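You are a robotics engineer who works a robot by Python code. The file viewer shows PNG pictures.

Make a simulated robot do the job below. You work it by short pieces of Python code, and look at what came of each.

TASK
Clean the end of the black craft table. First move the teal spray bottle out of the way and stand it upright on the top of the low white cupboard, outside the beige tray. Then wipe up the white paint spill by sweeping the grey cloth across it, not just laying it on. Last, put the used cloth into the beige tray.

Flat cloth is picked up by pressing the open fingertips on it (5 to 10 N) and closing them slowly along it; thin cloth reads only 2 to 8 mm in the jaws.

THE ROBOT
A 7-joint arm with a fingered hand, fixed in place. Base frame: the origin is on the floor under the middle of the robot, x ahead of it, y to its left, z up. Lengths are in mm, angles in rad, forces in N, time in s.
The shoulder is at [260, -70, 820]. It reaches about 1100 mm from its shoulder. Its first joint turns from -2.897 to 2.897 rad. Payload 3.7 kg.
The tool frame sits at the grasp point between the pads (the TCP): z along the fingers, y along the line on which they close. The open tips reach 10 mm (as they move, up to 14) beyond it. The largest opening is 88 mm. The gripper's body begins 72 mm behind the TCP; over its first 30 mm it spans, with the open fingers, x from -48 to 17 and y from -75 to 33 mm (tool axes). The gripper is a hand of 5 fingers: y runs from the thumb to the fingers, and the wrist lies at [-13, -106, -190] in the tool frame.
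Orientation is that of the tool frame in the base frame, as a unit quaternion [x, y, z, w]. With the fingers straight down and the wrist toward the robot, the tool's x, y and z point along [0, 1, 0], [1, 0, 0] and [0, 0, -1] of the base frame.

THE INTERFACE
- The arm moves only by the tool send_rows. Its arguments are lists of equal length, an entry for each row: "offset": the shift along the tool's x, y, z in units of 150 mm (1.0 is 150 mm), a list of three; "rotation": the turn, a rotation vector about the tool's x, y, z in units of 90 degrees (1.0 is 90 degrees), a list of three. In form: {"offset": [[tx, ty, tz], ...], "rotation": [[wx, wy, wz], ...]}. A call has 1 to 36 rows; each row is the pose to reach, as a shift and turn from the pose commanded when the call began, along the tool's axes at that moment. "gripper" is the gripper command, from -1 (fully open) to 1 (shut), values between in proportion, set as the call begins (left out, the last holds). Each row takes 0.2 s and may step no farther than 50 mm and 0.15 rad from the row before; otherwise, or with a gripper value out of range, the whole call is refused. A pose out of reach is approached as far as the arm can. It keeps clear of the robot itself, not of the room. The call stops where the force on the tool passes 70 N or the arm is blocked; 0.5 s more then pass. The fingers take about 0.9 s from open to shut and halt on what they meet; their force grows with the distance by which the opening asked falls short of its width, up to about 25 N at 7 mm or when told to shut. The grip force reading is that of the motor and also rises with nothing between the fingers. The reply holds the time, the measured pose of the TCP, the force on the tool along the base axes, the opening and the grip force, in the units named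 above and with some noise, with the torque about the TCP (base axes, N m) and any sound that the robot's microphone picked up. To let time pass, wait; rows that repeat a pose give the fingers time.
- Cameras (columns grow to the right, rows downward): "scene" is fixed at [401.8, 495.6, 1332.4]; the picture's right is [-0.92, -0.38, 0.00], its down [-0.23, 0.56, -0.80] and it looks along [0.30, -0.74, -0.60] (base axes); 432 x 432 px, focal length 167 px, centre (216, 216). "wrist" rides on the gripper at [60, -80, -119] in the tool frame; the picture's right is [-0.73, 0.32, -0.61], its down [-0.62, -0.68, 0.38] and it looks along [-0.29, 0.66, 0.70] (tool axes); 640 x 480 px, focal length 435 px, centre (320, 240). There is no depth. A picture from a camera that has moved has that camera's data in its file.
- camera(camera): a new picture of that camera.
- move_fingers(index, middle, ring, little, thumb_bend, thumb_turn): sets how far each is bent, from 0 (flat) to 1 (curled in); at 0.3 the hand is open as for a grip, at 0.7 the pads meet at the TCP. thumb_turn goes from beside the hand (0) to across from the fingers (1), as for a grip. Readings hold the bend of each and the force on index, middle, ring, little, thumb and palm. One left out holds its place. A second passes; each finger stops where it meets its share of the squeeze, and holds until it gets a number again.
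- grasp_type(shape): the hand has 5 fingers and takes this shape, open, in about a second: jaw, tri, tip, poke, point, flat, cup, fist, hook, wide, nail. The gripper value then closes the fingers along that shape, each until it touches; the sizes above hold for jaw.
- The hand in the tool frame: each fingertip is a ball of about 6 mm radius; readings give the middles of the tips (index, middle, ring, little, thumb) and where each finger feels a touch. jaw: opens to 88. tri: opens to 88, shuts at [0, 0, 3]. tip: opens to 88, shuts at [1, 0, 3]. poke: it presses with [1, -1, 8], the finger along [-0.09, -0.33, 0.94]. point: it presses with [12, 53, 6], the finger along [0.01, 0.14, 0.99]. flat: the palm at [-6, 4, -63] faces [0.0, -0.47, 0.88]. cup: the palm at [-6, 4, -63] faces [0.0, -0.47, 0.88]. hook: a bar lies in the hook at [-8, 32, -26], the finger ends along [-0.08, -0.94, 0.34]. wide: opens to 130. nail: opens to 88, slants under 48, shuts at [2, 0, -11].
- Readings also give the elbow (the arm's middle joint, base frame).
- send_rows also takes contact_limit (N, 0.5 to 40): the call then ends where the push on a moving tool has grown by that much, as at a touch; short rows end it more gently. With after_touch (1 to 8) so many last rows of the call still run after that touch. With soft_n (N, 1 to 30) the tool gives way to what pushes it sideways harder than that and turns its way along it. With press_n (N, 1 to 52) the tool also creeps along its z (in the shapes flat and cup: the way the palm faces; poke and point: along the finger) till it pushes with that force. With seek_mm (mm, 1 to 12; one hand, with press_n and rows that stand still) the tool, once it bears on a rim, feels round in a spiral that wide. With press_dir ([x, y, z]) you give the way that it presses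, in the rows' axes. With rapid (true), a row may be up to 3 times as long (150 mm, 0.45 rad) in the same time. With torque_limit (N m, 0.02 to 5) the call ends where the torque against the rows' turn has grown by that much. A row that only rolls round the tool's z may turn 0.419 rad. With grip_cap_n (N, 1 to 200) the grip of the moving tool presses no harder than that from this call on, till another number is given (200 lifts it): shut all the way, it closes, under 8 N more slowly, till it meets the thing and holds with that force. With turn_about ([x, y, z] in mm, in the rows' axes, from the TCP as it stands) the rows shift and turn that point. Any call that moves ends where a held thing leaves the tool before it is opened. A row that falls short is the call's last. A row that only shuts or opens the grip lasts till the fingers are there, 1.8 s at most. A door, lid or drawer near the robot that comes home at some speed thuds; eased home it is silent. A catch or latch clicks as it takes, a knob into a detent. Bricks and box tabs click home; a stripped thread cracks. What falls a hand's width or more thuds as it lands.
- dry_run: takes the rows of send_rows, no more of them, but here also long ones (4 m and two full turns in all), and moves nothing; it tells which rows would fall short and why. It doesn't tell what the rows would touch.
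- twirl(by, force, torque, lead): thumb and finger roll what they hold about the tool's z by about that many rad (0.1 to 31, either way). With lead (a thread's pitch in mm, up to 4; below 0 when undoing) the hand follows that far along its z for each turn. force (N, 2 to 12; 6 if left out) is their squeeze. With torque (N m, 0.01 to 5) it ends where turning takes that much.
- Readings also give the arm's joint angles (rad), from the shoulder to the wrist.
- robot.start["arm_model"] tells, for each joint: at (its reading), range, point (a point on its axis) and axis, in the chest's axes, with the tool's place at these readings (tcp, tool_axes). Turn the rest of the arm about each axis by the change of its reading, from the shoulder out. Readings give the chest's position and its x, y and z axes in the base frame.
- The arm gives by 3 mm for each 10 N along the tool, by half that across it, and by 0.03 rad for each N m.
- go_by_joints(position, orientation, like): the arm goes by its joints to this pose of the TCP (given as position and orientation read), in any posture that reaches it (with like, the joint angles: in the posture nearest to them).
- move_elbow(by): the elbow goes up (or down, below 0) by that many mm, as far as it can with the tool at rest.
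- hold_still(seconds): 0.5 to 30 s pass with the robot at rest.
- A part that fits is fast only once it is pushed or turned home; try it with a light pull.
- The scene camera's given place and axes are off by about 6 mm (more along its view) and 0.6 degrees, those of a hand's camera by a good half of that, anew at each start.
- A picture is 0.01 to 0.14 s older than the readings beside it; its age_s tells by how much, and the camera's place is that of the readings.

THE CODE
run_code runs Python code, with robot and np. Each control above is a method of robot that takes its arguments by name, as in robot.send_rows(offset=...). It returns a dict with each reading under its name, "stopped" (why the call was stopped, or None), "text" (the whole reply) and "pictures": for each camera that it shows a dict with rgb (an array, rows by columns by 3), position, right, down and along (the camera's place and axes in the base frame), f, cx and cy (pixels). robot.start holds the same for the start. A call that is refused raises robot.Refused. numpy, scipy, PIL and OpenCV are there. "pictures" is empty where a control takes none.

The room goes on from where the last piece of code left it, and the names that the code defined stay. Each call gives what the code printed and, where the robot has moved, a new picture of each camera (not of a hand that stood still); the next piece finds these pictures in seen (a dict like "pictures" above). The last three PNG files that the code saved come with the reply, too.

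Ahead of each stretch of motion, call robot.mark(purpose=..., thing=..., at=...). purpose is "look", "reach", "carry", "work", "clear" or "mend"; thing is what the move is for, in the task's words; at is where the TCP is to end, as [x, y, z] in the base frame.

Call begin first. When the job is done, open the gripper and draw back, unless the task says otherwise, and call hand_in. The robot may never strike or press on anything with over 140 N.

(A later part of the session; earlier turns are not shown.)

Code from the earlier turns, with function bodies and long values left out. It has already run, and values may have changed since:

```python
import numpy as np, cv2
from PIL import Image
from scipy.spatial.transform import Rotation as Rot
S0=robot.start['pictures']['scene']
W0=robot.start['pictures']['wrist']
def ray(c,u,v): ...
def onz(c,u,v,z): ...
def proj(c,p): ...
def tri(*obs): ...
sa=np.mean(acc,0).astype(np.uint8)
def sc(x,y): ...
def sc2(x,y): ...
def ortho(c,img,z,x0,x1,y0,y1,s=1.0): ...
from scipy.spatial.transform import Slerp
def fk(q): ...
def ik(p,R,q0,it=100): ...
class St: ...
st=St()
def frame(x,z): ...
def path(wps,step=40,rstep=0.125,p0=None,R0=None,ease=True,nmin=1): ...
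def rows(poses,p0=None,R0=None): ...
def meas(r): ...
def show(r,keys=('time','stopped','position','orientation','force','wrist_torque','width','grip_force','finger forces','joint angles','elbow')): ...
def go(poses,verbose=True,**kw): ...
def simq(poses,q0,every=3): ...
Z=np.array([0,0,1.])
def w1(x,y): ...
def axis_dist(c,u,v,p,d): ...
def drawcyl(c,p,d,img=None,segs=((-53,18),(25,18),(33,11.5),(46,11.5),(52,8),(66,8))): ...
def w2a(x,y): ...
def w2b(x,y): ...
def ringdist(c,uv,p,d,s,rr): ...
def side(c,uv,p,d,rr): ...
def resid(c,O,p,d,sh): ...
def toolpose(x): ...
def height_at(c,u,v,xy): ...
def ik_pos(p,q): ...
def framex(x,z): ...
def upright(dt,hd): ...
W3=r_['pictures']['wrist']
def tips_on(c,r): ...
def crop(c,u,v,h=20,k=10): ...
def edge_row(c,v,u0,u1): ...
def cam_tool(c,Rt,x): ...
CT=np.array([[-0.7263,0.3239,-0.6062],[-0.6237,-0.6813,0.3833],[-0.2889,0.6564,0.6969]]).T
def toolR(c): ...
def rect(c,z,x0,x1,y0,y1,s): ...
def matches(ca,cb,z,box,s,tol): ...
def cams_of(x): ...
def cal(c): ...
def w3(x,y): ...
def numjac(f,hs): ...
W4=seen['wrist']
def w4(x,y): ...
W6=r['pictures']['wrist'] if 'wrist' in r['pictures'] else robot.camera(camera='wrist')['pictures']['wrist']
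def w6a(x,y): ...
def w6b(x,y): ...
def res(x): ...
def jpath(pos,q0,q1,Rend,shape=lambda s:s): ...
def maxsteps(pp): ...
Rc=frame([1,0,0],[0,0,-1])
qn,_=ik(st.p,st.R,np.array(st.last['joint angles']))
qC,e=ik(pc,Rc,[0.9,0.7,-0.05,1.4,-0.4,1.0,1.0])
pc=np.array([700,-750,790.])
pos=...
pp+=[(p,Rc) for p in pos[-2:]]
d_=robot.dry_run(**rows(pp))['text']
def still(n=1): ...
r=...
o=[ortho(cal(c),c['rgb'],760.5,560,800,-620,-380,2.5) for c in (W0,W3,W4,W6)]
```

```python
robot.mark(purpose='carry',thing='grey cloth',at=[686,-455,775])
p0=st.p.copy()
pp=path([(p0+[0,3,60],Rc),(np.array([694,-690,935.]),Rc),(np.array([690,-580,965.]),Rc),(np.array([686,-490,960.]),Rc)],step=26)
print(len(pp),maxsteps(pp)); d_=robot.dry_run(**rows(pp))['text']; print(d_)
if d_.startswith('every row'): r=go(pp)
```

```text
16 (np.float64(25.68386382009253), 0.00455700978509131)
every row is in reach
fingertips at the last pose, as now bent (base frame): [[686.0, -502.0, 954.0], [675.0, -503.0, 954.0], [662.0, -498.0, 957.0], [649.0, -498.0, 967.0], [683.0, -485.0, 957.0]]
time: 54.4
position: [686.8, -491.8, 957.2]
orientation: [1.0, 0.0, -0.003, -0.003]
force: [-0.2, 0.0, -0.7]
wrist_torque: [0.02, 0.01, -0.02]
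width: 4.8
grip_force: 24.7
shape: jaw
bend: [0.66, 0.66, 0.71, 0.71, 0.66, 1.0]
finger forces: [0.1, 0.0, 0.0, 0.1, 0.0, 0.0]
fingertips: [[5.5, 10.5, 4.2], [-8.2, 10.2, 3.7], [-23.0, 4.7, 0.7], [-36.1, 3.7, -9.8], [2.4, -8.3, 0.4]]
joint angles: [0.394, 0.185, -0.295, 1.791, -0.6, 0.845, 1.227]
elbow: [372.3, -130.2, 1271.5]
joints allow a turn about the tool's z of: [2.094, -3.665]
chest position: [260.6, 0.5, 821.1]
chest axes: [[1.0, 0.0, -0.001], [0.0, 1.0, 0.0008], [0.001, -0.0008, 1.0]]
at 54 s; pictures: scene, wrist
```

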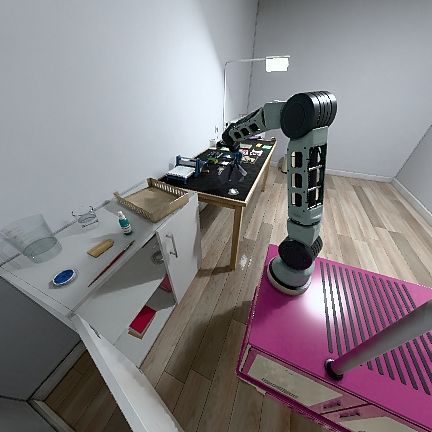

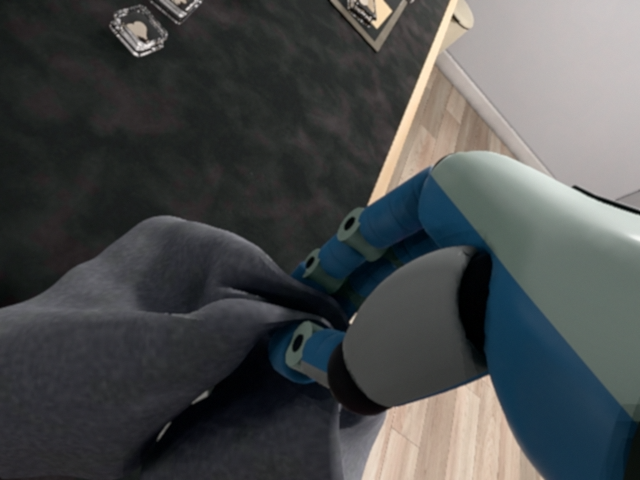

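```python
def sceneavg(n=5): return np.mean([robot.camera(camera='scene')['pictures']['scene']['rgb'].astype(float) for i in range(n)],0).astype(np.uint8)
def scrop(img,name='a.png',box=(195,130,285,215),k=12,gam=0.7):
    c=(255*(img[box[1]:box[3],box[0]:box[2]]/255.)**gam).astype(np.uint8)
    Image.fromarray(c).resize((c.shape[1]*k,c.shape[0]*k),Image.BICUBIC).save(name)
scrop(sceneavg())
for z in (957,900,850,800,760): print(z,((proj(S0,[686,-491,z])-[195,130])*12).round())
```

```text
957 [471. 418.]
900 [464. 523.]
850 [458. 609.]
800 [453. 691.]
760 [448. 753.]
at 55 s; pictures: a.png
```

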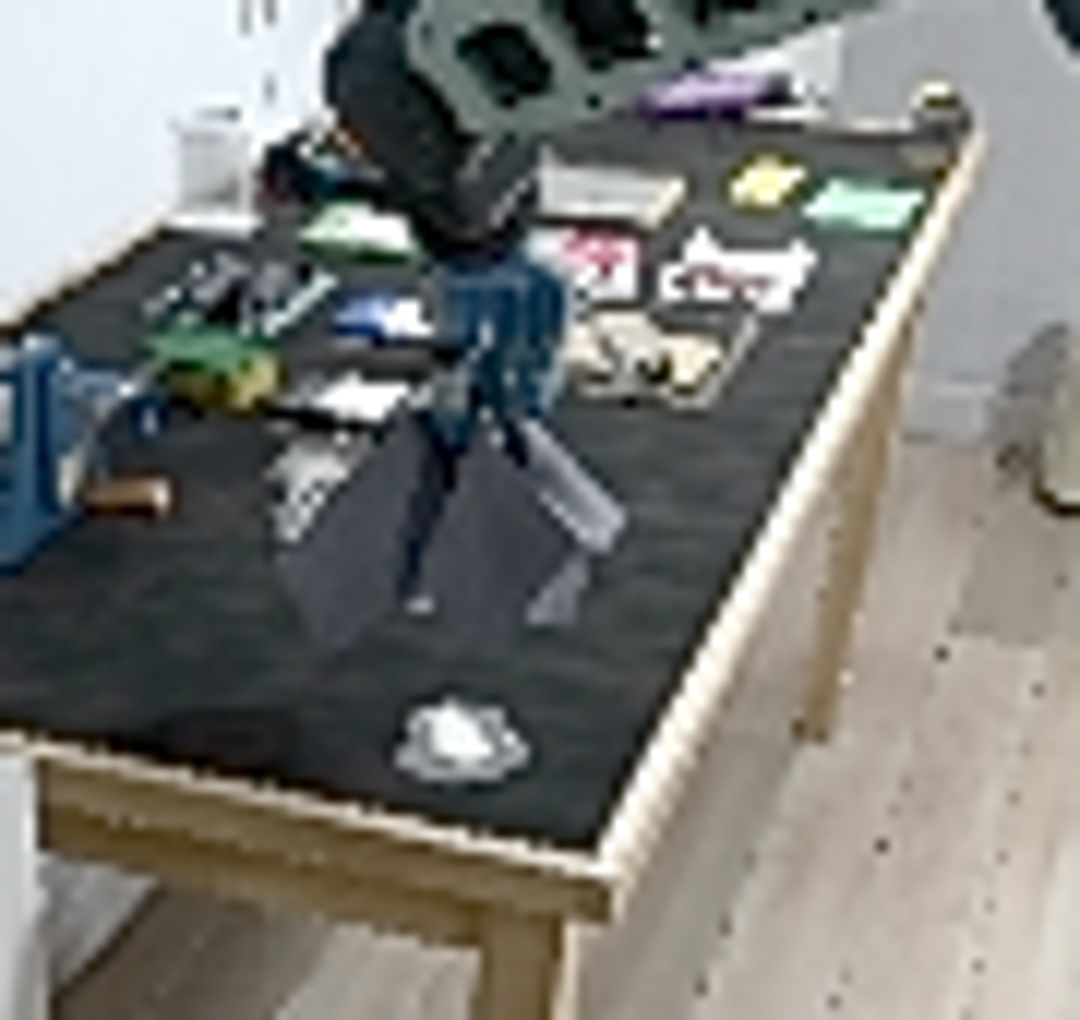

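```python
robot.mark(purpose='work',thing='white paint spill',at=[686,-700,772])
ps=np.array([687,-452,785.])
r=go(path([(np.array([687,-460,890.]),Rc),(ps,Rc)],step=22),verbose=False); show(r)
if not r['stopped']:
    r=go([(ps-[0,0,d],Rc) for d in np.arange(3,19,3)],contact_limit=3,verbose=False); show(r)
    p0=st.p.copy()
    r=go(path([(np.array([687,-700,p0[2]]),Rc)],step=14),press_n=6)
```

```text
{'time': 57.6, 'stopped': None, 'position': [687.7, -450.8, 782.4], 'orientation': [1.0, 0.0, -0.003, -0.004], 'force': [1.1, 1.0, 1.9], 'wrist_torque': [-0.02, 0.02, 0.05], 'width': 4.7, 'grip_force': 25.1, 'finger forces': [0.0, 0.0, 0.0, 0.0, 0.0, 0.0], 'joint angles': [0.271, 0.34, -0.374, 2.073, -0.862, 0.532, 1.679], 'elbow': [440.1, -138.0, 1247.1]}
{'time': 58.8, 'stopped': "stopped in row 3: the force on the tool changed by as much as was asked; the commanded pose now lies on the row's line, as far along as the tool got", 'position': [686.6, -451.2, 781.0], 'orientation': [1.0, 0.0, -0.003, -0.004], 'force': [0.3, 0.5, 2.4], 'wrist_torque': [0.0, 0.01, 0.0], 'width': 4.7, 'grip_force': 25.3, 'finger forces': [0.0, 0.0, 0.0, 0.0, 0.1, 0.1], 'joint angles': [0.265, 0.344, -0.379, 2.077, -0.864, 0.529, 1.682], 'elbow': [444.2, -136.4, 1247.8]}
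time: 63.0
position: [685.2, -700.3, 777.9]
orientation: [1.0, -0.001, 0.002, -0.001]
force: [-0.1, 3.1, 5.3]
wrist_torque: [0.02, 0.01, -0.03]
width: 4.7
grip_force: 25.6
shape: jaw
bend: [0.66, 0.66, 0.71, 0.71, 0.66, 1.0]
finger forces: [0.1, 0.0, 0.0, 0.0, 0.0, 0.0]
fingertips: [[5.5, 10.5, 4.2], [-8.3, 9.0, 3.6], [-23.2, 2.1, 1.1], [-36.1, 3.7, -9.8], [1.7, -8.1, 0.5]]
joint angles: [0.763, 0.628, -0.206, 1.569, -0.572, 0.499, 1.122]
elbow: [474.5, -285.7, 1171.1]
joints allow a turn about the tool's z of: [2.094, -3.142]
chest position: [259.6, -1.4, 820.6]
chest axes: [[1.0, 0.0001, -0.001], [-0.0001, 1.0, 0.001], [0.001, -0.001, 1.0]]
at 63 s; pictures: scene, wrist
```

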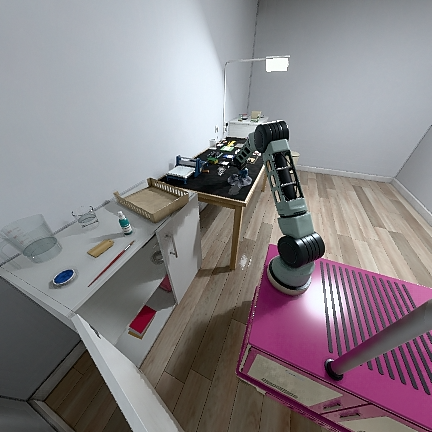

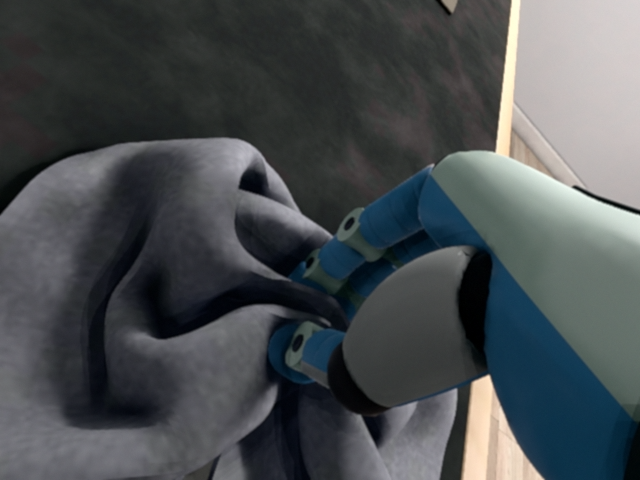

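```python
sb=sceneavg(8); scrop(sb,box=(205,160,275,210),k=18,gam=0.6)
Image.fromarray(ortho(S0,(255*(sb/255.)**0.6).astype(np.uint8),760,540,860,-800,-380,3)).save('b.png')
```

```text
at 66 s; pictures: a.png, b.png
```

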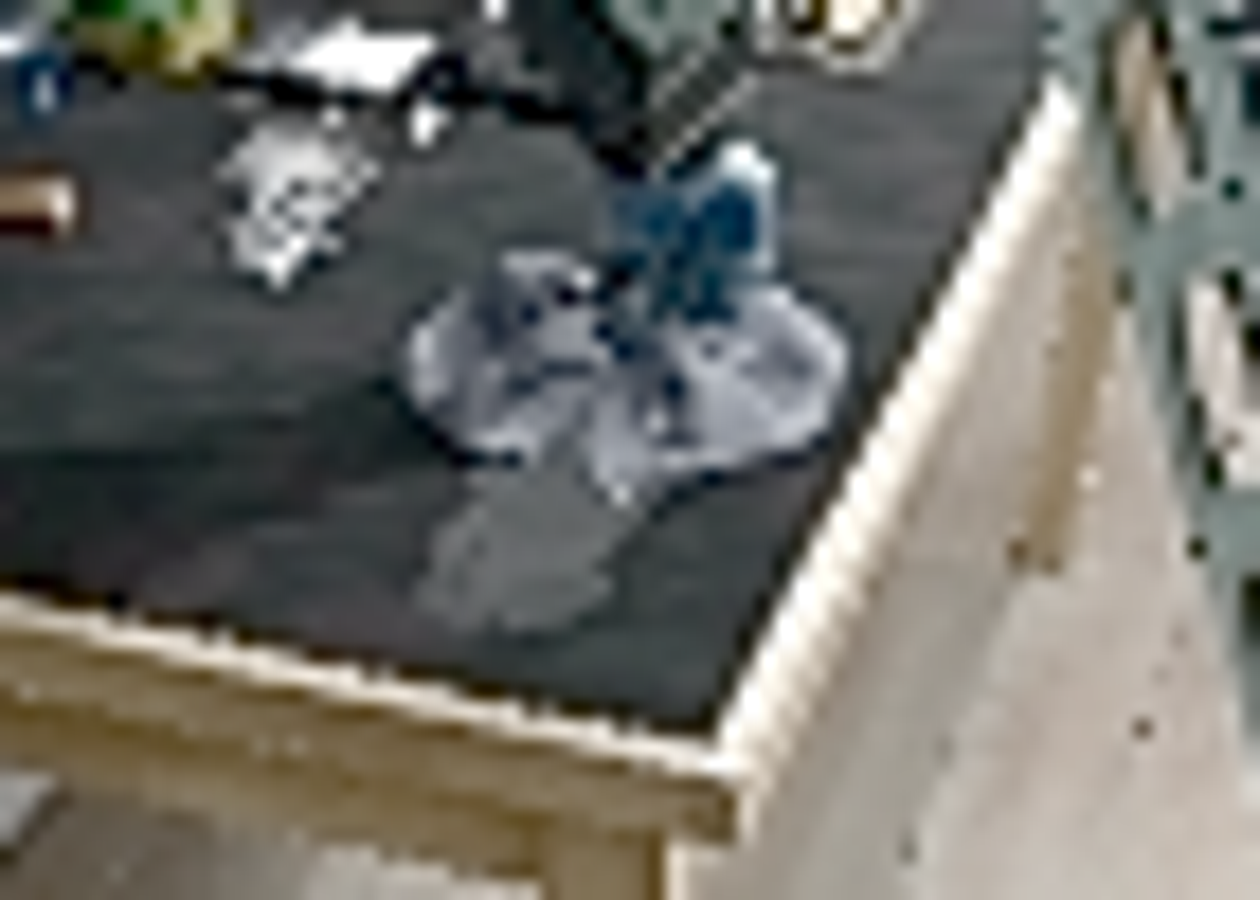

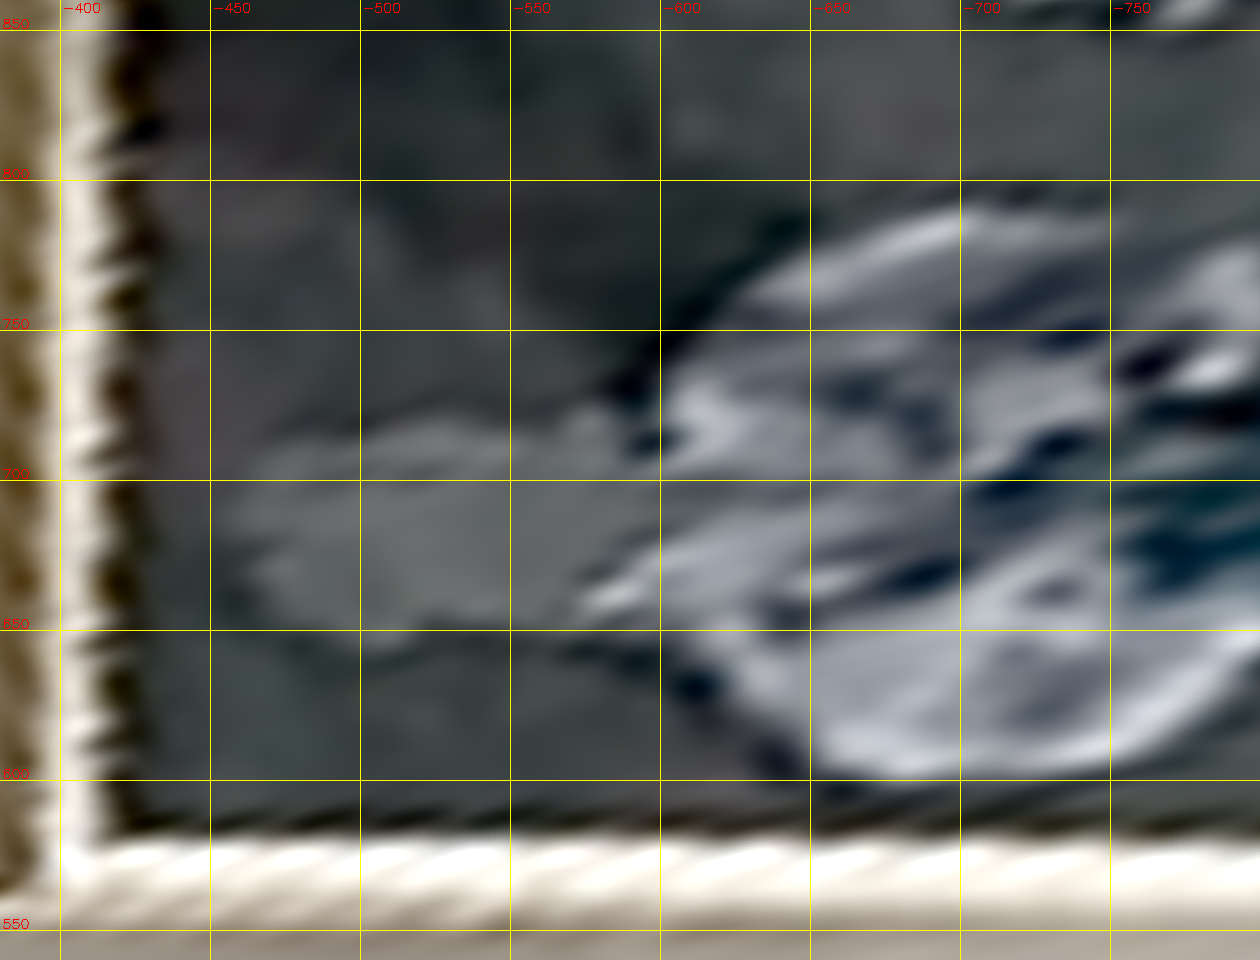

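```python
robot.mark(purpose='work',thing='white paint spill',at=[712,-730,778])
z=st.p[2]
wp=[(668,-660),(664,-560),(666,-470),(688,-445),(710,-470),(712,-560),(712,-730)]
pp=path([(np.array([x_,y_,z]),Rc) for x_,y_ in wp],step=18); print(len(pp),maxsteps(pp))
r=go(pp,press_n=6)
sb2=sceneavg(8); scrop(sb2,box=(205,160,275,210),k=18,gam=0.6)
Image.fromarray(ortho(S0,(255*(sb2/255.)**0.6).astype(np.uint8),760,540,860,-800,-380,3)).save('b.png')
```

```text
33 (np.float64(17.636074782132823), 0.0020188482484343015)
time: 72.7
position: [713.2, -728.8, 777.9]
orientation: [1.0, -0.003, 0.001, 0.0]
force: [-0.5, 3.4, 5.4]
wrist_torque: [0.03, 0.01, -0.02]
width: 4.6
grip_force: 24.8
shape: jaw
bend: [0.66, 0.66, 0.71, 0.71, 0.66, 1.0]
finger forces: [0.0, 0.1, 0.1, 0.1, 0.0, 0.0]
fingertips: [[5.5, 10.5, 4.2], [-8.3, 9.0, 3.6], [-23.3, 2.7, 1.0], [-36.1, 3.7, -9.8], [0.8, -7.1, 0.8]]
joint angles: [0.745, 0.71, -0.244, 1.426, -0.457, 0.55, 1.023]
elbow: [499.2, -302.7, 1146.2]
joints allow a turn about the tool's z of: [1.745, -2.618]
chest position: [259.6, -1.5, 820.6]
chest axes: [[1.0, 0.0001, -0.001], [-0.0001, 1.0, 0.0011], [0.001, -0.0011, 1.0]]
at 73 s; pictures: scene, wrist, a.png, b.png
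```

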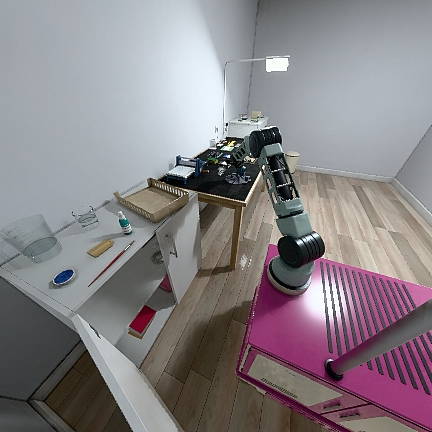

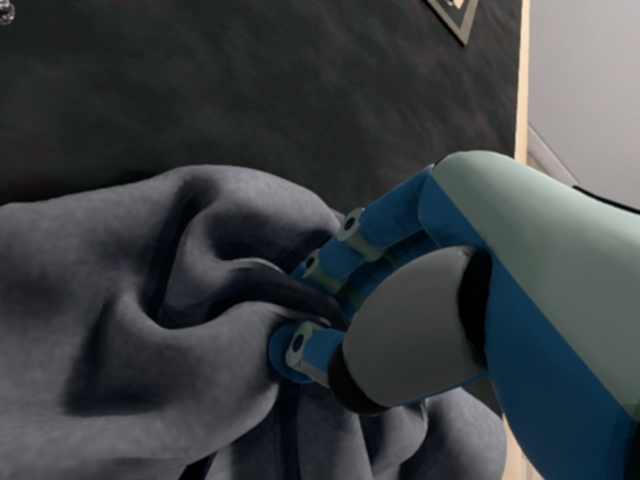

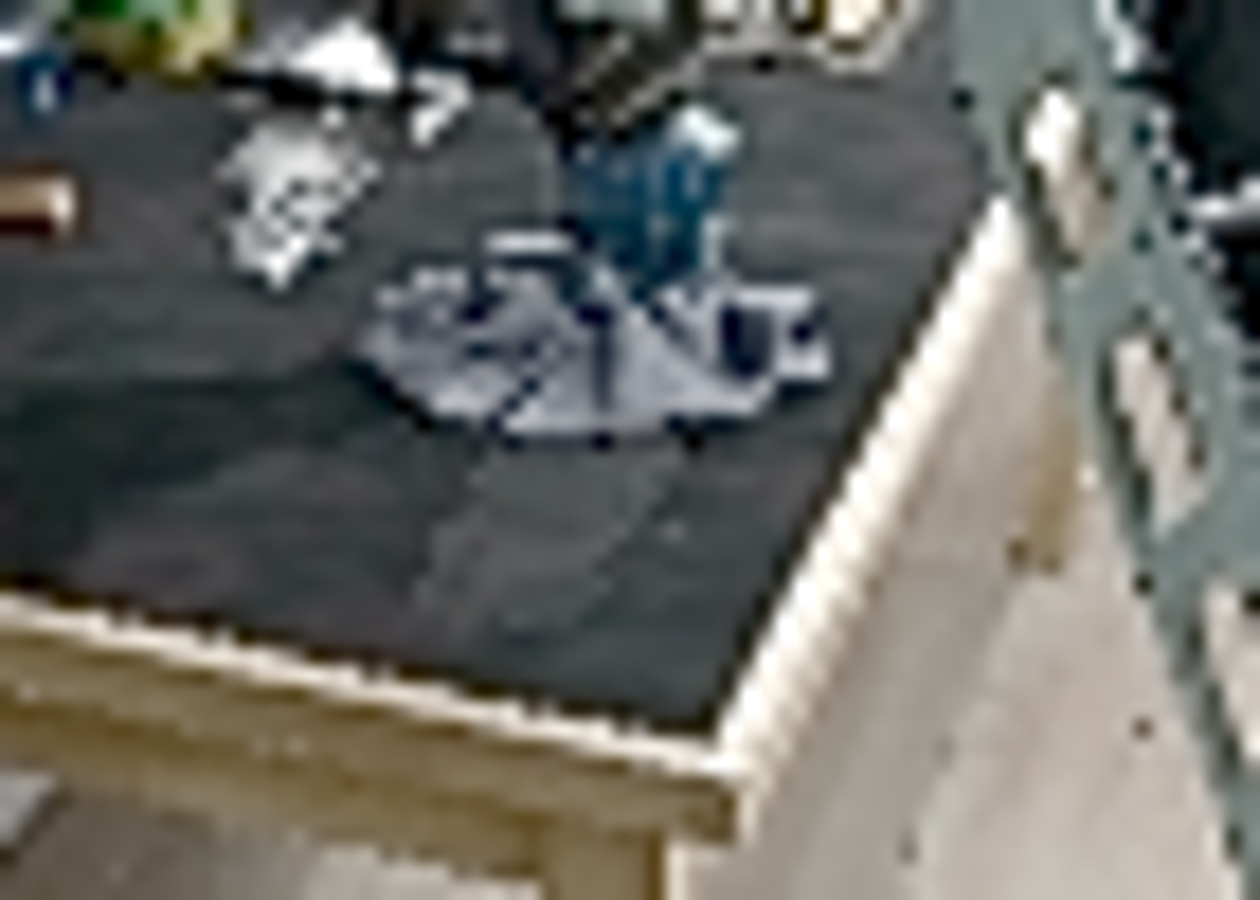

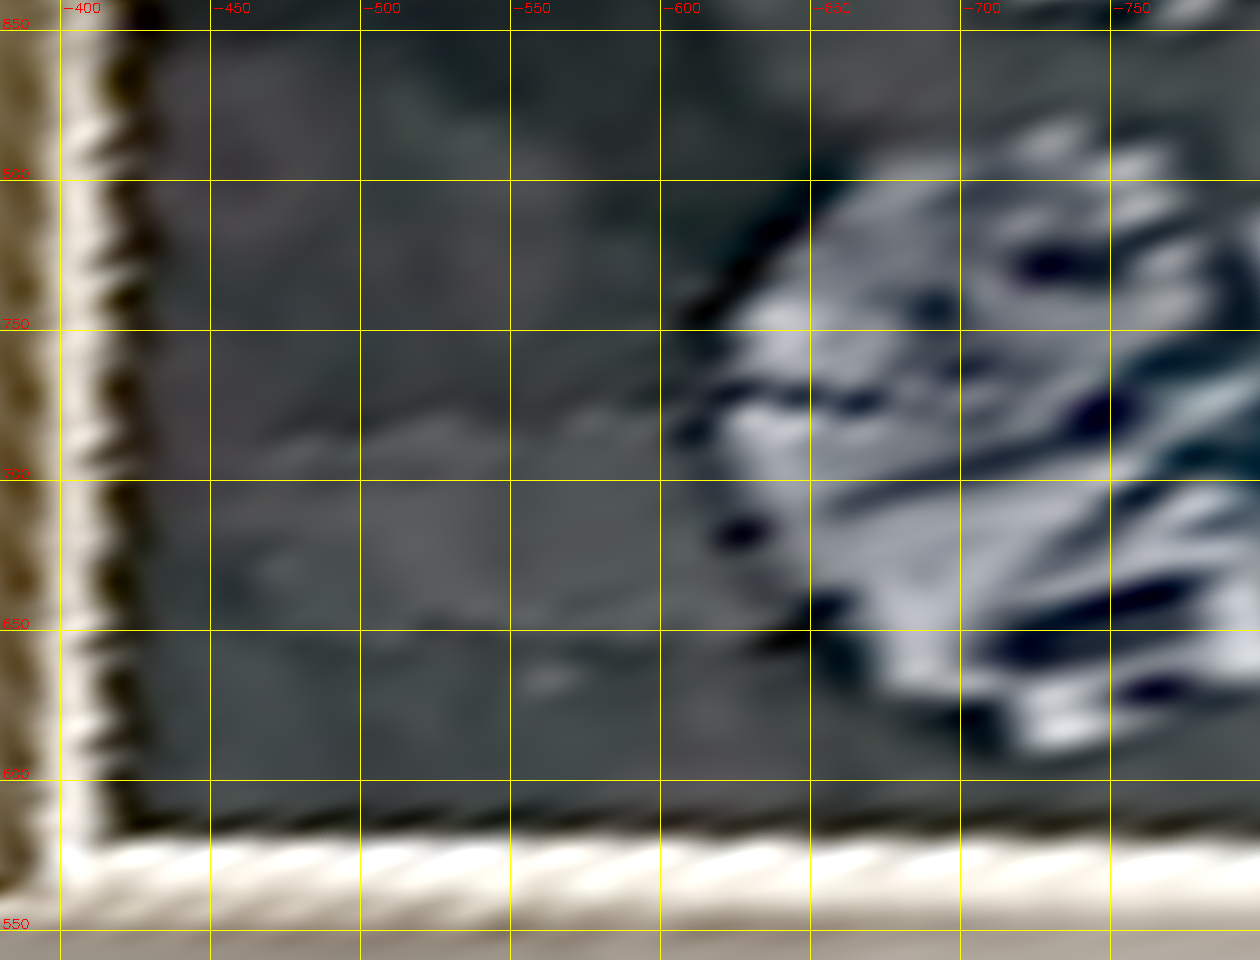

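```python
robot.mark(purpose='work',thing='white paint spill',at=[692,-745,778])
z=st.p[2]
wp=[(665,-660),(646,-570),(654,-475),(678,-448),(696,-480),(694,-600),(692,-745)]
pp=path([(np.array([x_,y_,z]),Rc) for x_,y_ in wp],step=18.5); print(len(pp),maxsteps(pp))
r=go(pp,press_n=7)
sb3=sceneavg(8); scrop(sb3,box=(205,160,275,210),k=18,gam=0.6)
Image.fromarray(ortho(S0,(255*(sb3/255.)**0.6).astype(np.uint8),760,540,860,-800,-380,3)).save('b.png')
for im in (sa,sb,sb2,sb3): print([im[int(v),int(u)].mean().round() for u,v in [proj(S0,[x_,y_,760]) for x_,y_ in [(680,-490),(680,-540),(680,-580),(610,-500),(760,-500),(634,-563)]]])
```

```text
35 (np.float64(18.046485687312135), 0.0014121523305594887)
time: 80.5
position: [691.3, -746.1, 777.2]
orientation: [1.0, 0.0, 0.0, -0.001]
force: [-0.4, 4.1, 6.8]
wrist_torque: [0.04, 0.04, -0.03]
width: 4.5
grip_force: 25.0
shape: jaw
bend: [0.66, 0.66, 0.71, 0.71, 0.66, 1.0]
finger forces: [0.0, 0.1, 0.0, 0.1, 0.0, 0.1]
fingertips: [[5.5, 10.5, 4.2], [-8.3, 9.0, 3.6], [-23.3, 2.7, 1.0], [-36.1, 3.7, -9.8], [0.8, -7.1, 0.8]]
joint angles: [0.756, 0.716, -0.293, 1.424, -0.363, 0.518, 0.913]
elbow: [496.3, -309.6, 1146.1]
joints allow a turn about the tool's z of: [1.745, -2.618]
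chest position: [259.6, -1.4, 820.6]
chest axes: [[1.0, 0.0001, -0.001], [-0.0001, 1.0, 0.001], [0.001, -0.001, 1.0]]
[np.float64(236.0), np.float64(255.0), np.float64(30.0), np.float64(27.0), np.float64(24.0), np.float64(39.0)]
[np.float64(54.0), np.float64(55.0), np.float64(57.0), np.float64(23.0), np.float64(22.0), np.float64(33.0)]
[np.float64(37.0), np.float64(36.0), np.float64(39.0), np.float64(24.0), np.float64(22.0), np.float64(57.0)]
[np.float64(31.0), np.float64(28.0), np.float64(30.0), np.float64(24.0), np.float64(23.0), np.float64(43.0)]
at 81 s; pictures: scene, wrist, a.png, b.png
```

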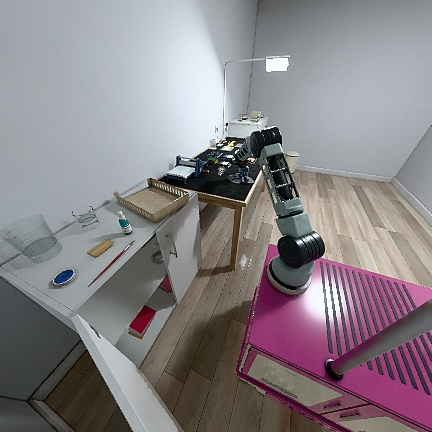

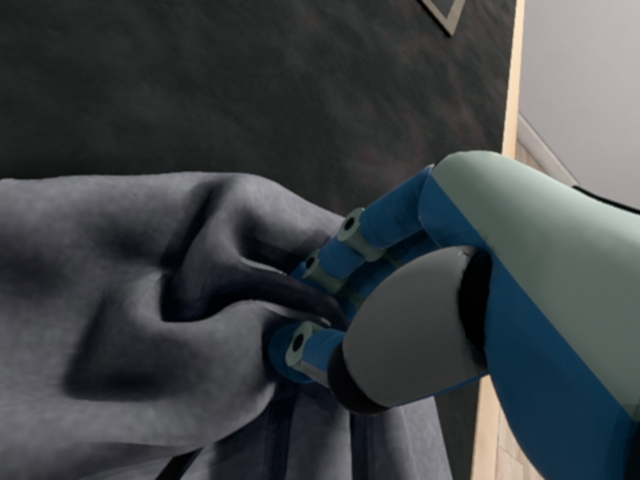

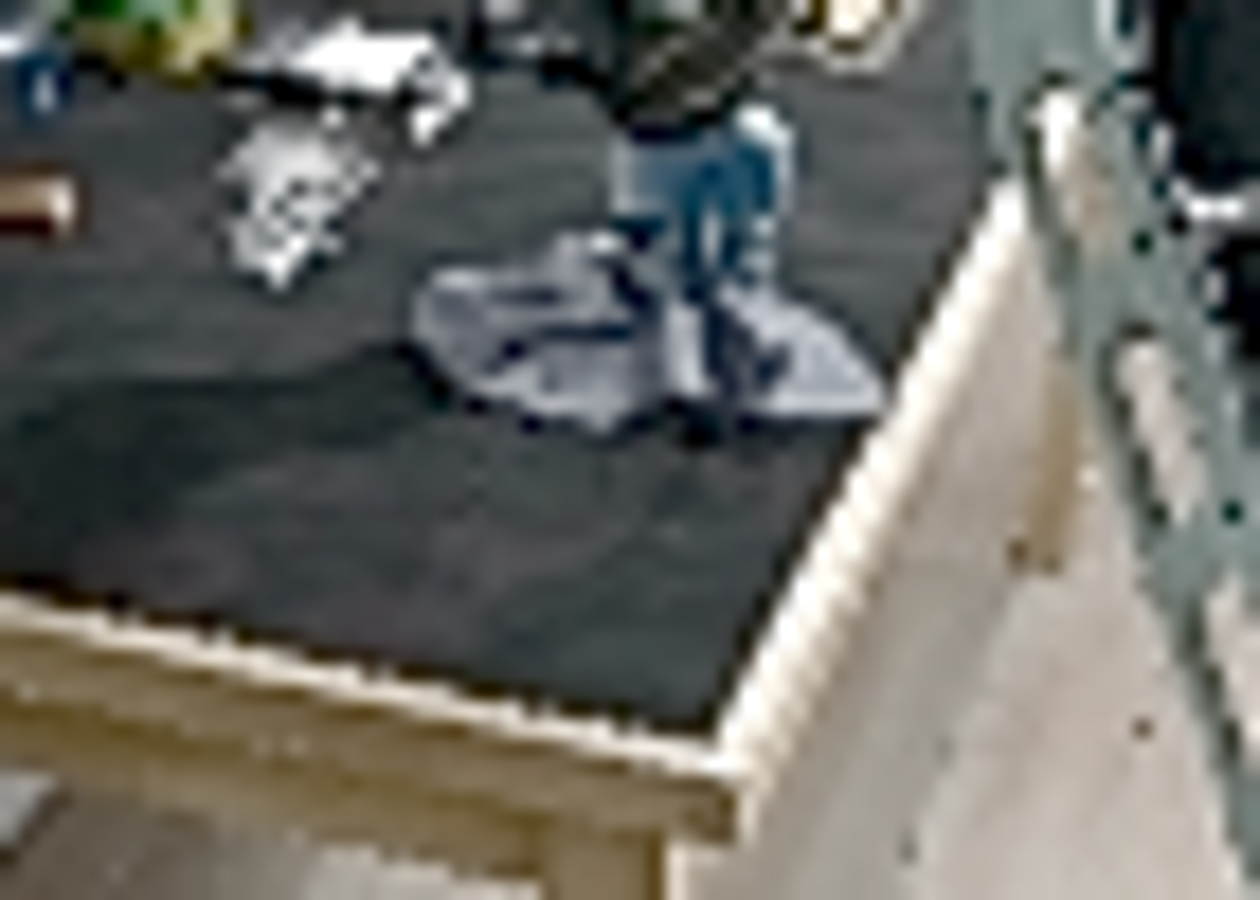

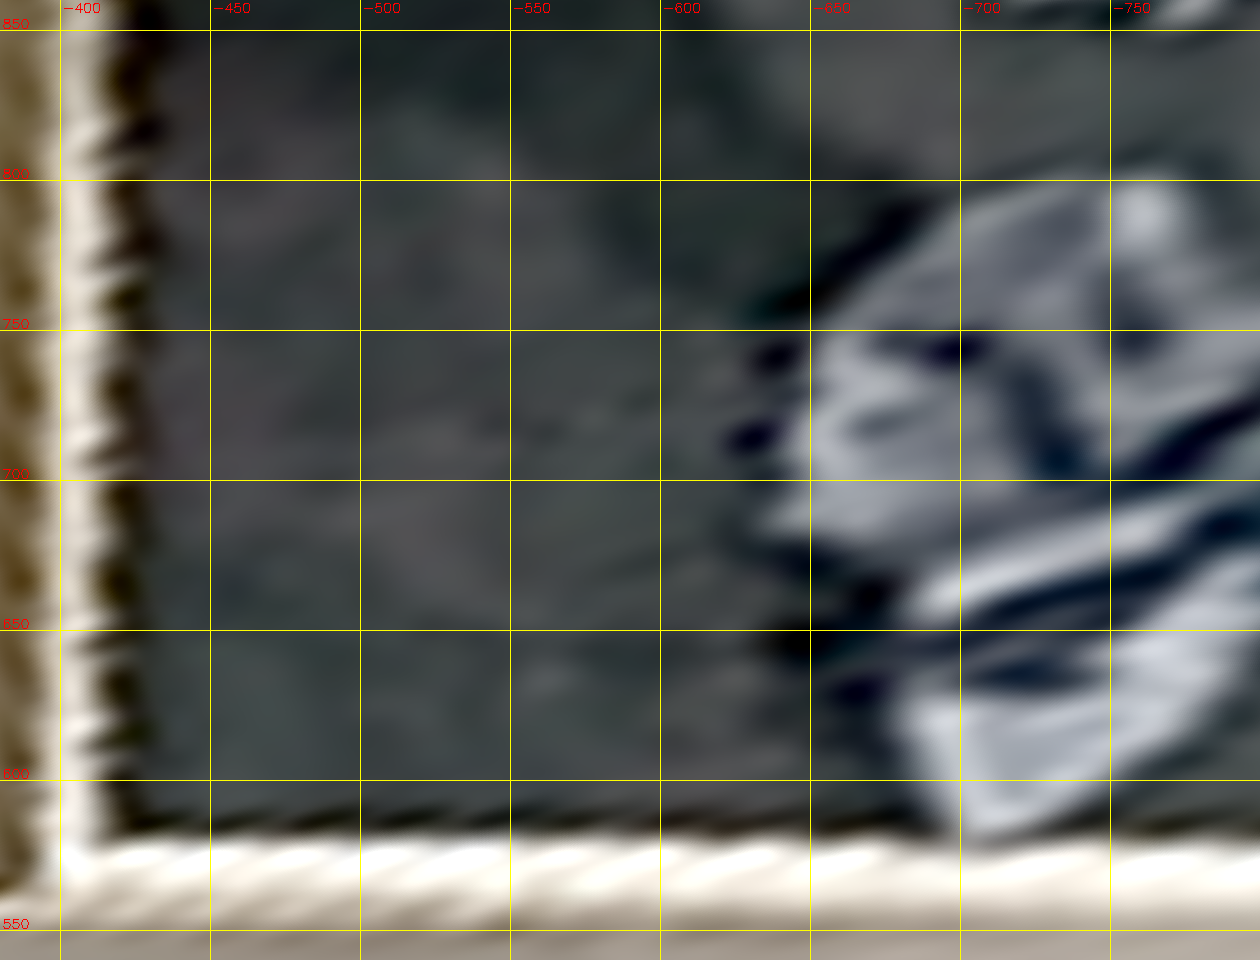

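```python
def wcam(p,R):
    M=R@CT; return dict(position=p+R@np.array([58.2,-78.5,-118.1]),right=M[:,0],down=M[:,1],along=M[:,2],f=435.4,cx=320,cy=240)
ax=np.array([0.972,-0.234,0]); tt=np.radians(22)
Rt=frame(ax,-np.cos(tt)*Z+np.sin(tt)*ax); ptr=np.array([1066,-138,1030.])
sl=Slerp([0,1],Rot.from_matrix([Rc,Rt]))
for p_,s in (((800,-330,1040),0.3),((850,-250,1050),0.4),((900,-200,1050),0.5),((950,-170,1050),0.7),((1000,-150,1045),0.9),((1066,-138,1030),1)):
    c=wcam(np.array(p_,float),sl(s).as_matrix()); print(p_,[proj(c,[x_,y_,760]).round().tolist() for x_,y_ in ((680,-460),(680,-560),(690,-750),(630,-560),(730,-560))])
pp=path([(st.p+[0,3,60],Rc),(np.array([715,-620,975.]),Rc),(np.array([900,-220,1050.]),sl(0.5).as_matrix()),(ptr,Rt),(ptr-[0,0,190],Rt)],step=40)
print(len(pp),robot.dry_run(**rows(pp))['text']); q_=simq(pp,st.last['joint angles'])
```

```text
(800, -330, 1040) [[303.0, 358.0], [326.0, 285.0], [353.0, 182.0], [359.0, 305.0], [292.0, 264.0]]
(850, -250, 1050) [[358.0, 320.0], [371.0, 259.0], [385.0, 170.0], [400.0, 276.0], [341.0, 241.0]]
(900, -200, 1050) [[402.0, 302.0], [408.0, 247.0], [413.0, 163.0], [435.0, 262.0], [380.0, 231.0]]
(950, -170, 1050) [[446.0, 291.0], [446.0, 237.0], [440.0, 157.0], [473.0, 250.0], [418.0, 225.0]]
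(1000, -150, 1045) [[491.0, 278.0], [483.0, 225.0], [467.0, 147.0], [511.0, 235.0], [455.0, 215.0]]
(1066, -138, 1030) [[543.0, 270.0], [529.0, 219.0], [504.0, 142.0], [557.0, 227.0], [501.0, 210.0]]
29 every row is in reach
fingertips at the last pose, as now bent (base frame): [[1069.0, -148.0, 832.0], [1056.0, -144.0, 827.0], [1043.0, -135.0, 824.0], [1027.0, -132.0, 829.0], [1067.0, -130.0, 833.0]]
0 [ 691. -746.  797.] [ 0.76  0.7  -0.28  1.4  -0.36  0.55  0.9 ] 0.0 elbow [ 492. -307. 1151.] wrist [ 679. -640.  987.]
3 [ 696. -711.  904.] [ 0.73  0.56 -0.27  1.37 -0.35  0.73  0.86] 0.0 elbow [ 463. -267. 1193.] wrist [ 684. -605. 1094.]
6 [ 715. -621.  975.] [ 0.58  0.41 -0.29  1.45 -0.41  0.85  0.95] 0.0 elbow [ 438. -202. 1233.] wrist [ 702. -515. 1164.]
9 [ 746. -514. 1008.] [ 0.39  0.28 -0.3   1.55 -0.51  0.94  1.18] 0.0 elbow [ 409. -145. 1257.] wrist [ 727. -406. 1196.]
12 [ 786. -407. 1030.] [ 0.21  0.22 -0.26  1.58 -0.59  1.07  1.42] 0.0 elbow [ 394. -110. 1267.] wrist [ 761. -297. 1217.]
15 [ 837. -303. 1044.] [ 0.06  0.23 -0.2   1.53 -0.62  1.2   1.63] 0.0 elbow [ 406.  -87. 1264.] wrist [ 807. -192. 1229.]
18 [ 909. -213. 1050.] [-0.06  0.35 -0.16  1.36 -0.63  1.33  1.81] 0.0 elbow [ 458.  -64. 1244.] wrist [ 872.  -99. 1232.]
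21 [1012. -159. 1043.] [-0.12  0.58 -0.15  1.01 -0.62  1.43  1.91] 0.0001 elbow [ 550.  -42. 1186.] wrist [ 965.  -41. 1220.]
24 [1066. -138.  976.] [-0.15  0.72 -0.16  0.95 -0.63  1.36  2.07] 0.0001 elbow [ 595.  -27. 1144.] wrist [1010.  -16. 1147.]
27 [1066. -138.  859.] [-0.17  0.76 -0.18  1.16 -0.66  1.17  2.23] 0.0 elbow [ 607.  -19. 1130.] wrist [1010.  -16. 1031.]
28 [1066. -138.  840.] [-0.17  0.77 -0.18  1.19 -0.67  1.14  2.26] 0.0 elbow [ 611.  -17. 1125.] wrist [1010.  -16. 1011.]
at 83 s; pictures: scene, wrist
```

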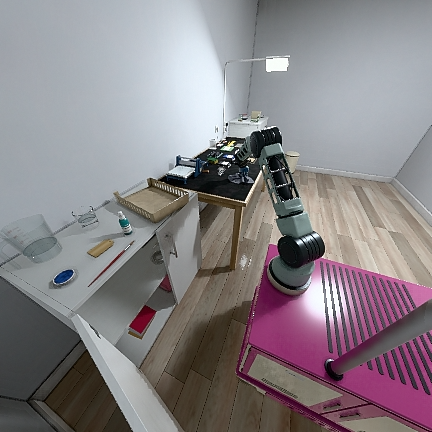

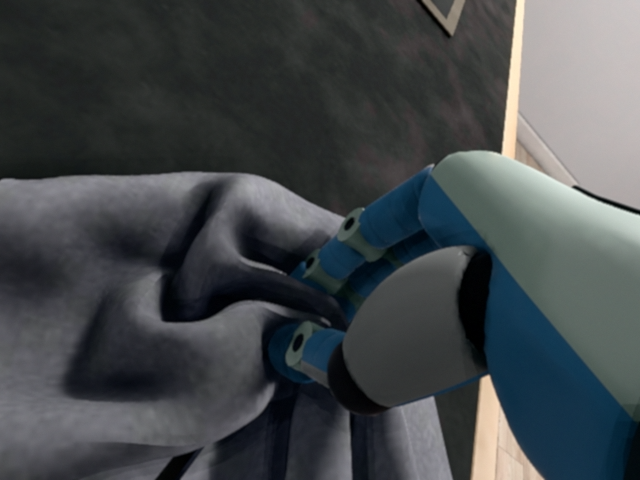

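```python
robot.mark(purpose='carry',thing='grey cloth',at=[1066,-138,845])
pp=path([(st.p+[0,3,60],Rc),(np.array([712,-630,975.]),Rc),(np.array([810,-330,1040.]),sl(0.15).as_matrix())],step=34)
print(len(pp),maxsteps(pp)); r=go(pp)
sb4=sceneavg(8); scrop(sb4,box=(185,155,275,210),k=14,gam=0.6)
W10=robot.camera(camera='wrist')['pictures']['wrist']
Image.fromarray(ortho(cal(W10),(255*(W10['rgb']/255.)**0.6).astype(np.uint8),760,540,960,-950,-380,2)).save('b.png')
```

```text
18 (np.float64(33.56895065841961), 0.008208801373402784)
time: 87.4
position: [812.0, -328.3, 1034.2]
orientation: [1.0, -0.014, 0.027, 0.006]
force: [0.2, -0.1, -0.1]
wrist_torque: [0.02, 0.01, 0.0]
width: 4.3
grip_force: 25.3
shape: jaw
bend: [0.66, 0.66, 0.71, 0.71, 0.67, 1.0]
finger forces: [0.0, 0.1, 0.1, 0.1, 0.1, 0.1]
fingertips: [[5.5, 10.5, 4.2], [-7.7, 10.1, 4.6], [-23.3, 2.7, 1.0], [-36.1, 3.7, -9.8], [0.8, -7.1, 0.8]]
joint angles: [0.106, 0.211, -0.204, 1.569, -0.621, 1.189, 1.503]
elbow: [398.5, -90.9, 1267.9]
joints allow a turn about the tool's z of: [1.396, -3.665]
chest position: [259.7, -1.0, 820.6]
chest axes: [[1.0, 0.0001, -0.0011], [-0.0001, 1.0, 0.0005], [0.0011, -0.0005, 1.0]]
at 88 s; pictures: scene, wrist, a.png, b.png
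```

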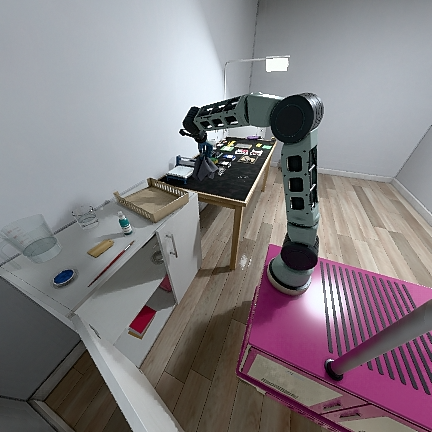

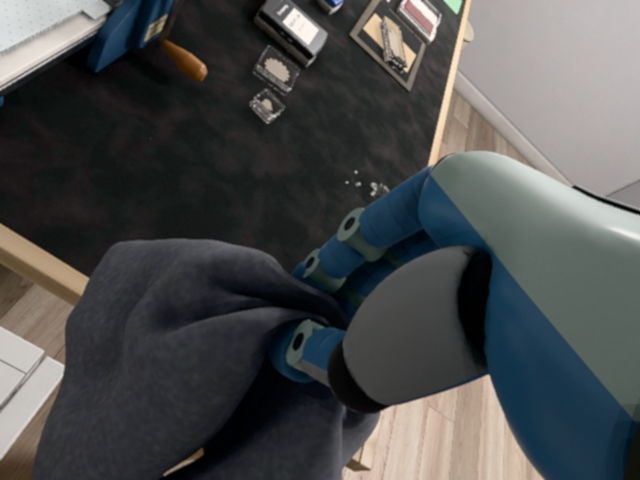

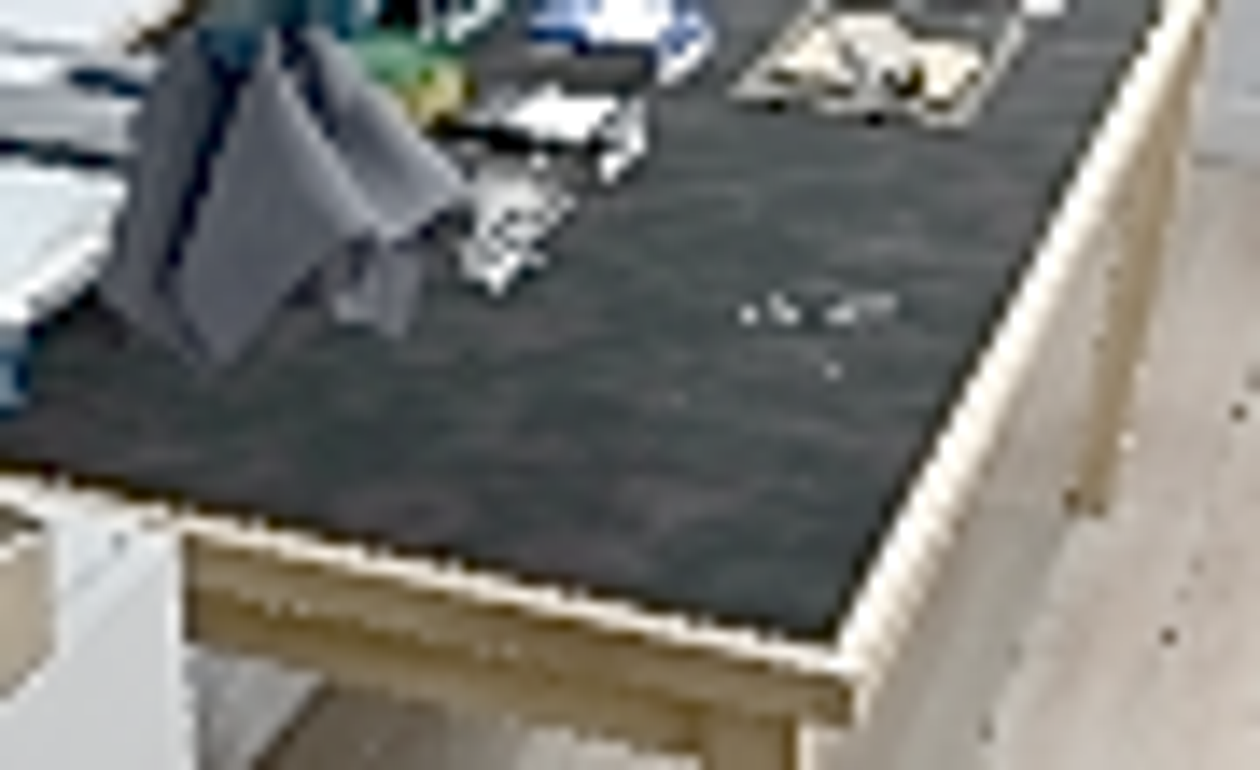

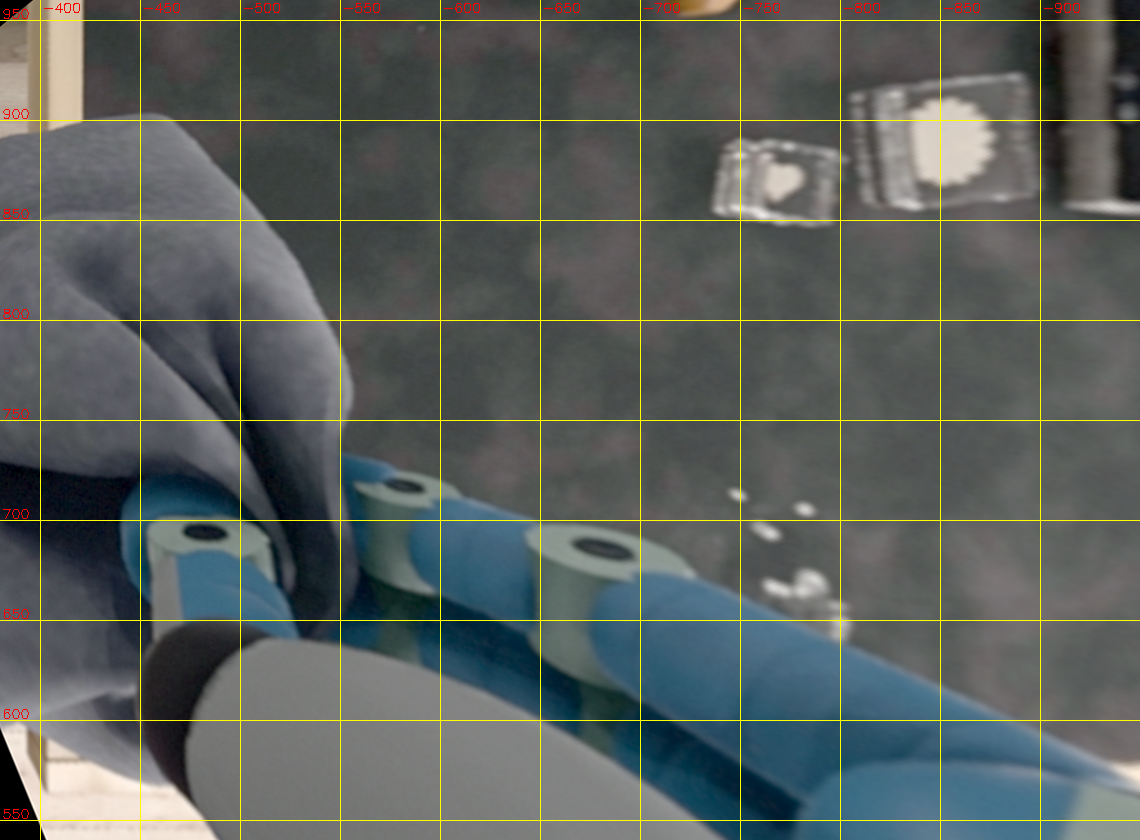

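```python
for q in [(748,312),(783,310),(845,315),(880,303),(832,371),(680,398)]: print(onz(S0,185+q[0]/14,155+q[1]/14,761).round())
Image.fromarray(W10['rgb'][150:220,330:410]).resize((1120,980),Image.BICUBIC).save('a.png')
Image.fromarray(ortho(S0,(255*(sb4/255.)**0.6).astype(np.uint8),760,540,960,-950,-380,2)).save('b.png')
```

```text
[ 718. -750.  761.]
[ 700. -761.  761.]
[ 665. -768.  761.]
[ 651. -792.  761.]
[ 654. -693.  761.]
[ 721. -629.  761.]
at 88 s; pictures: a.png, b.png
```

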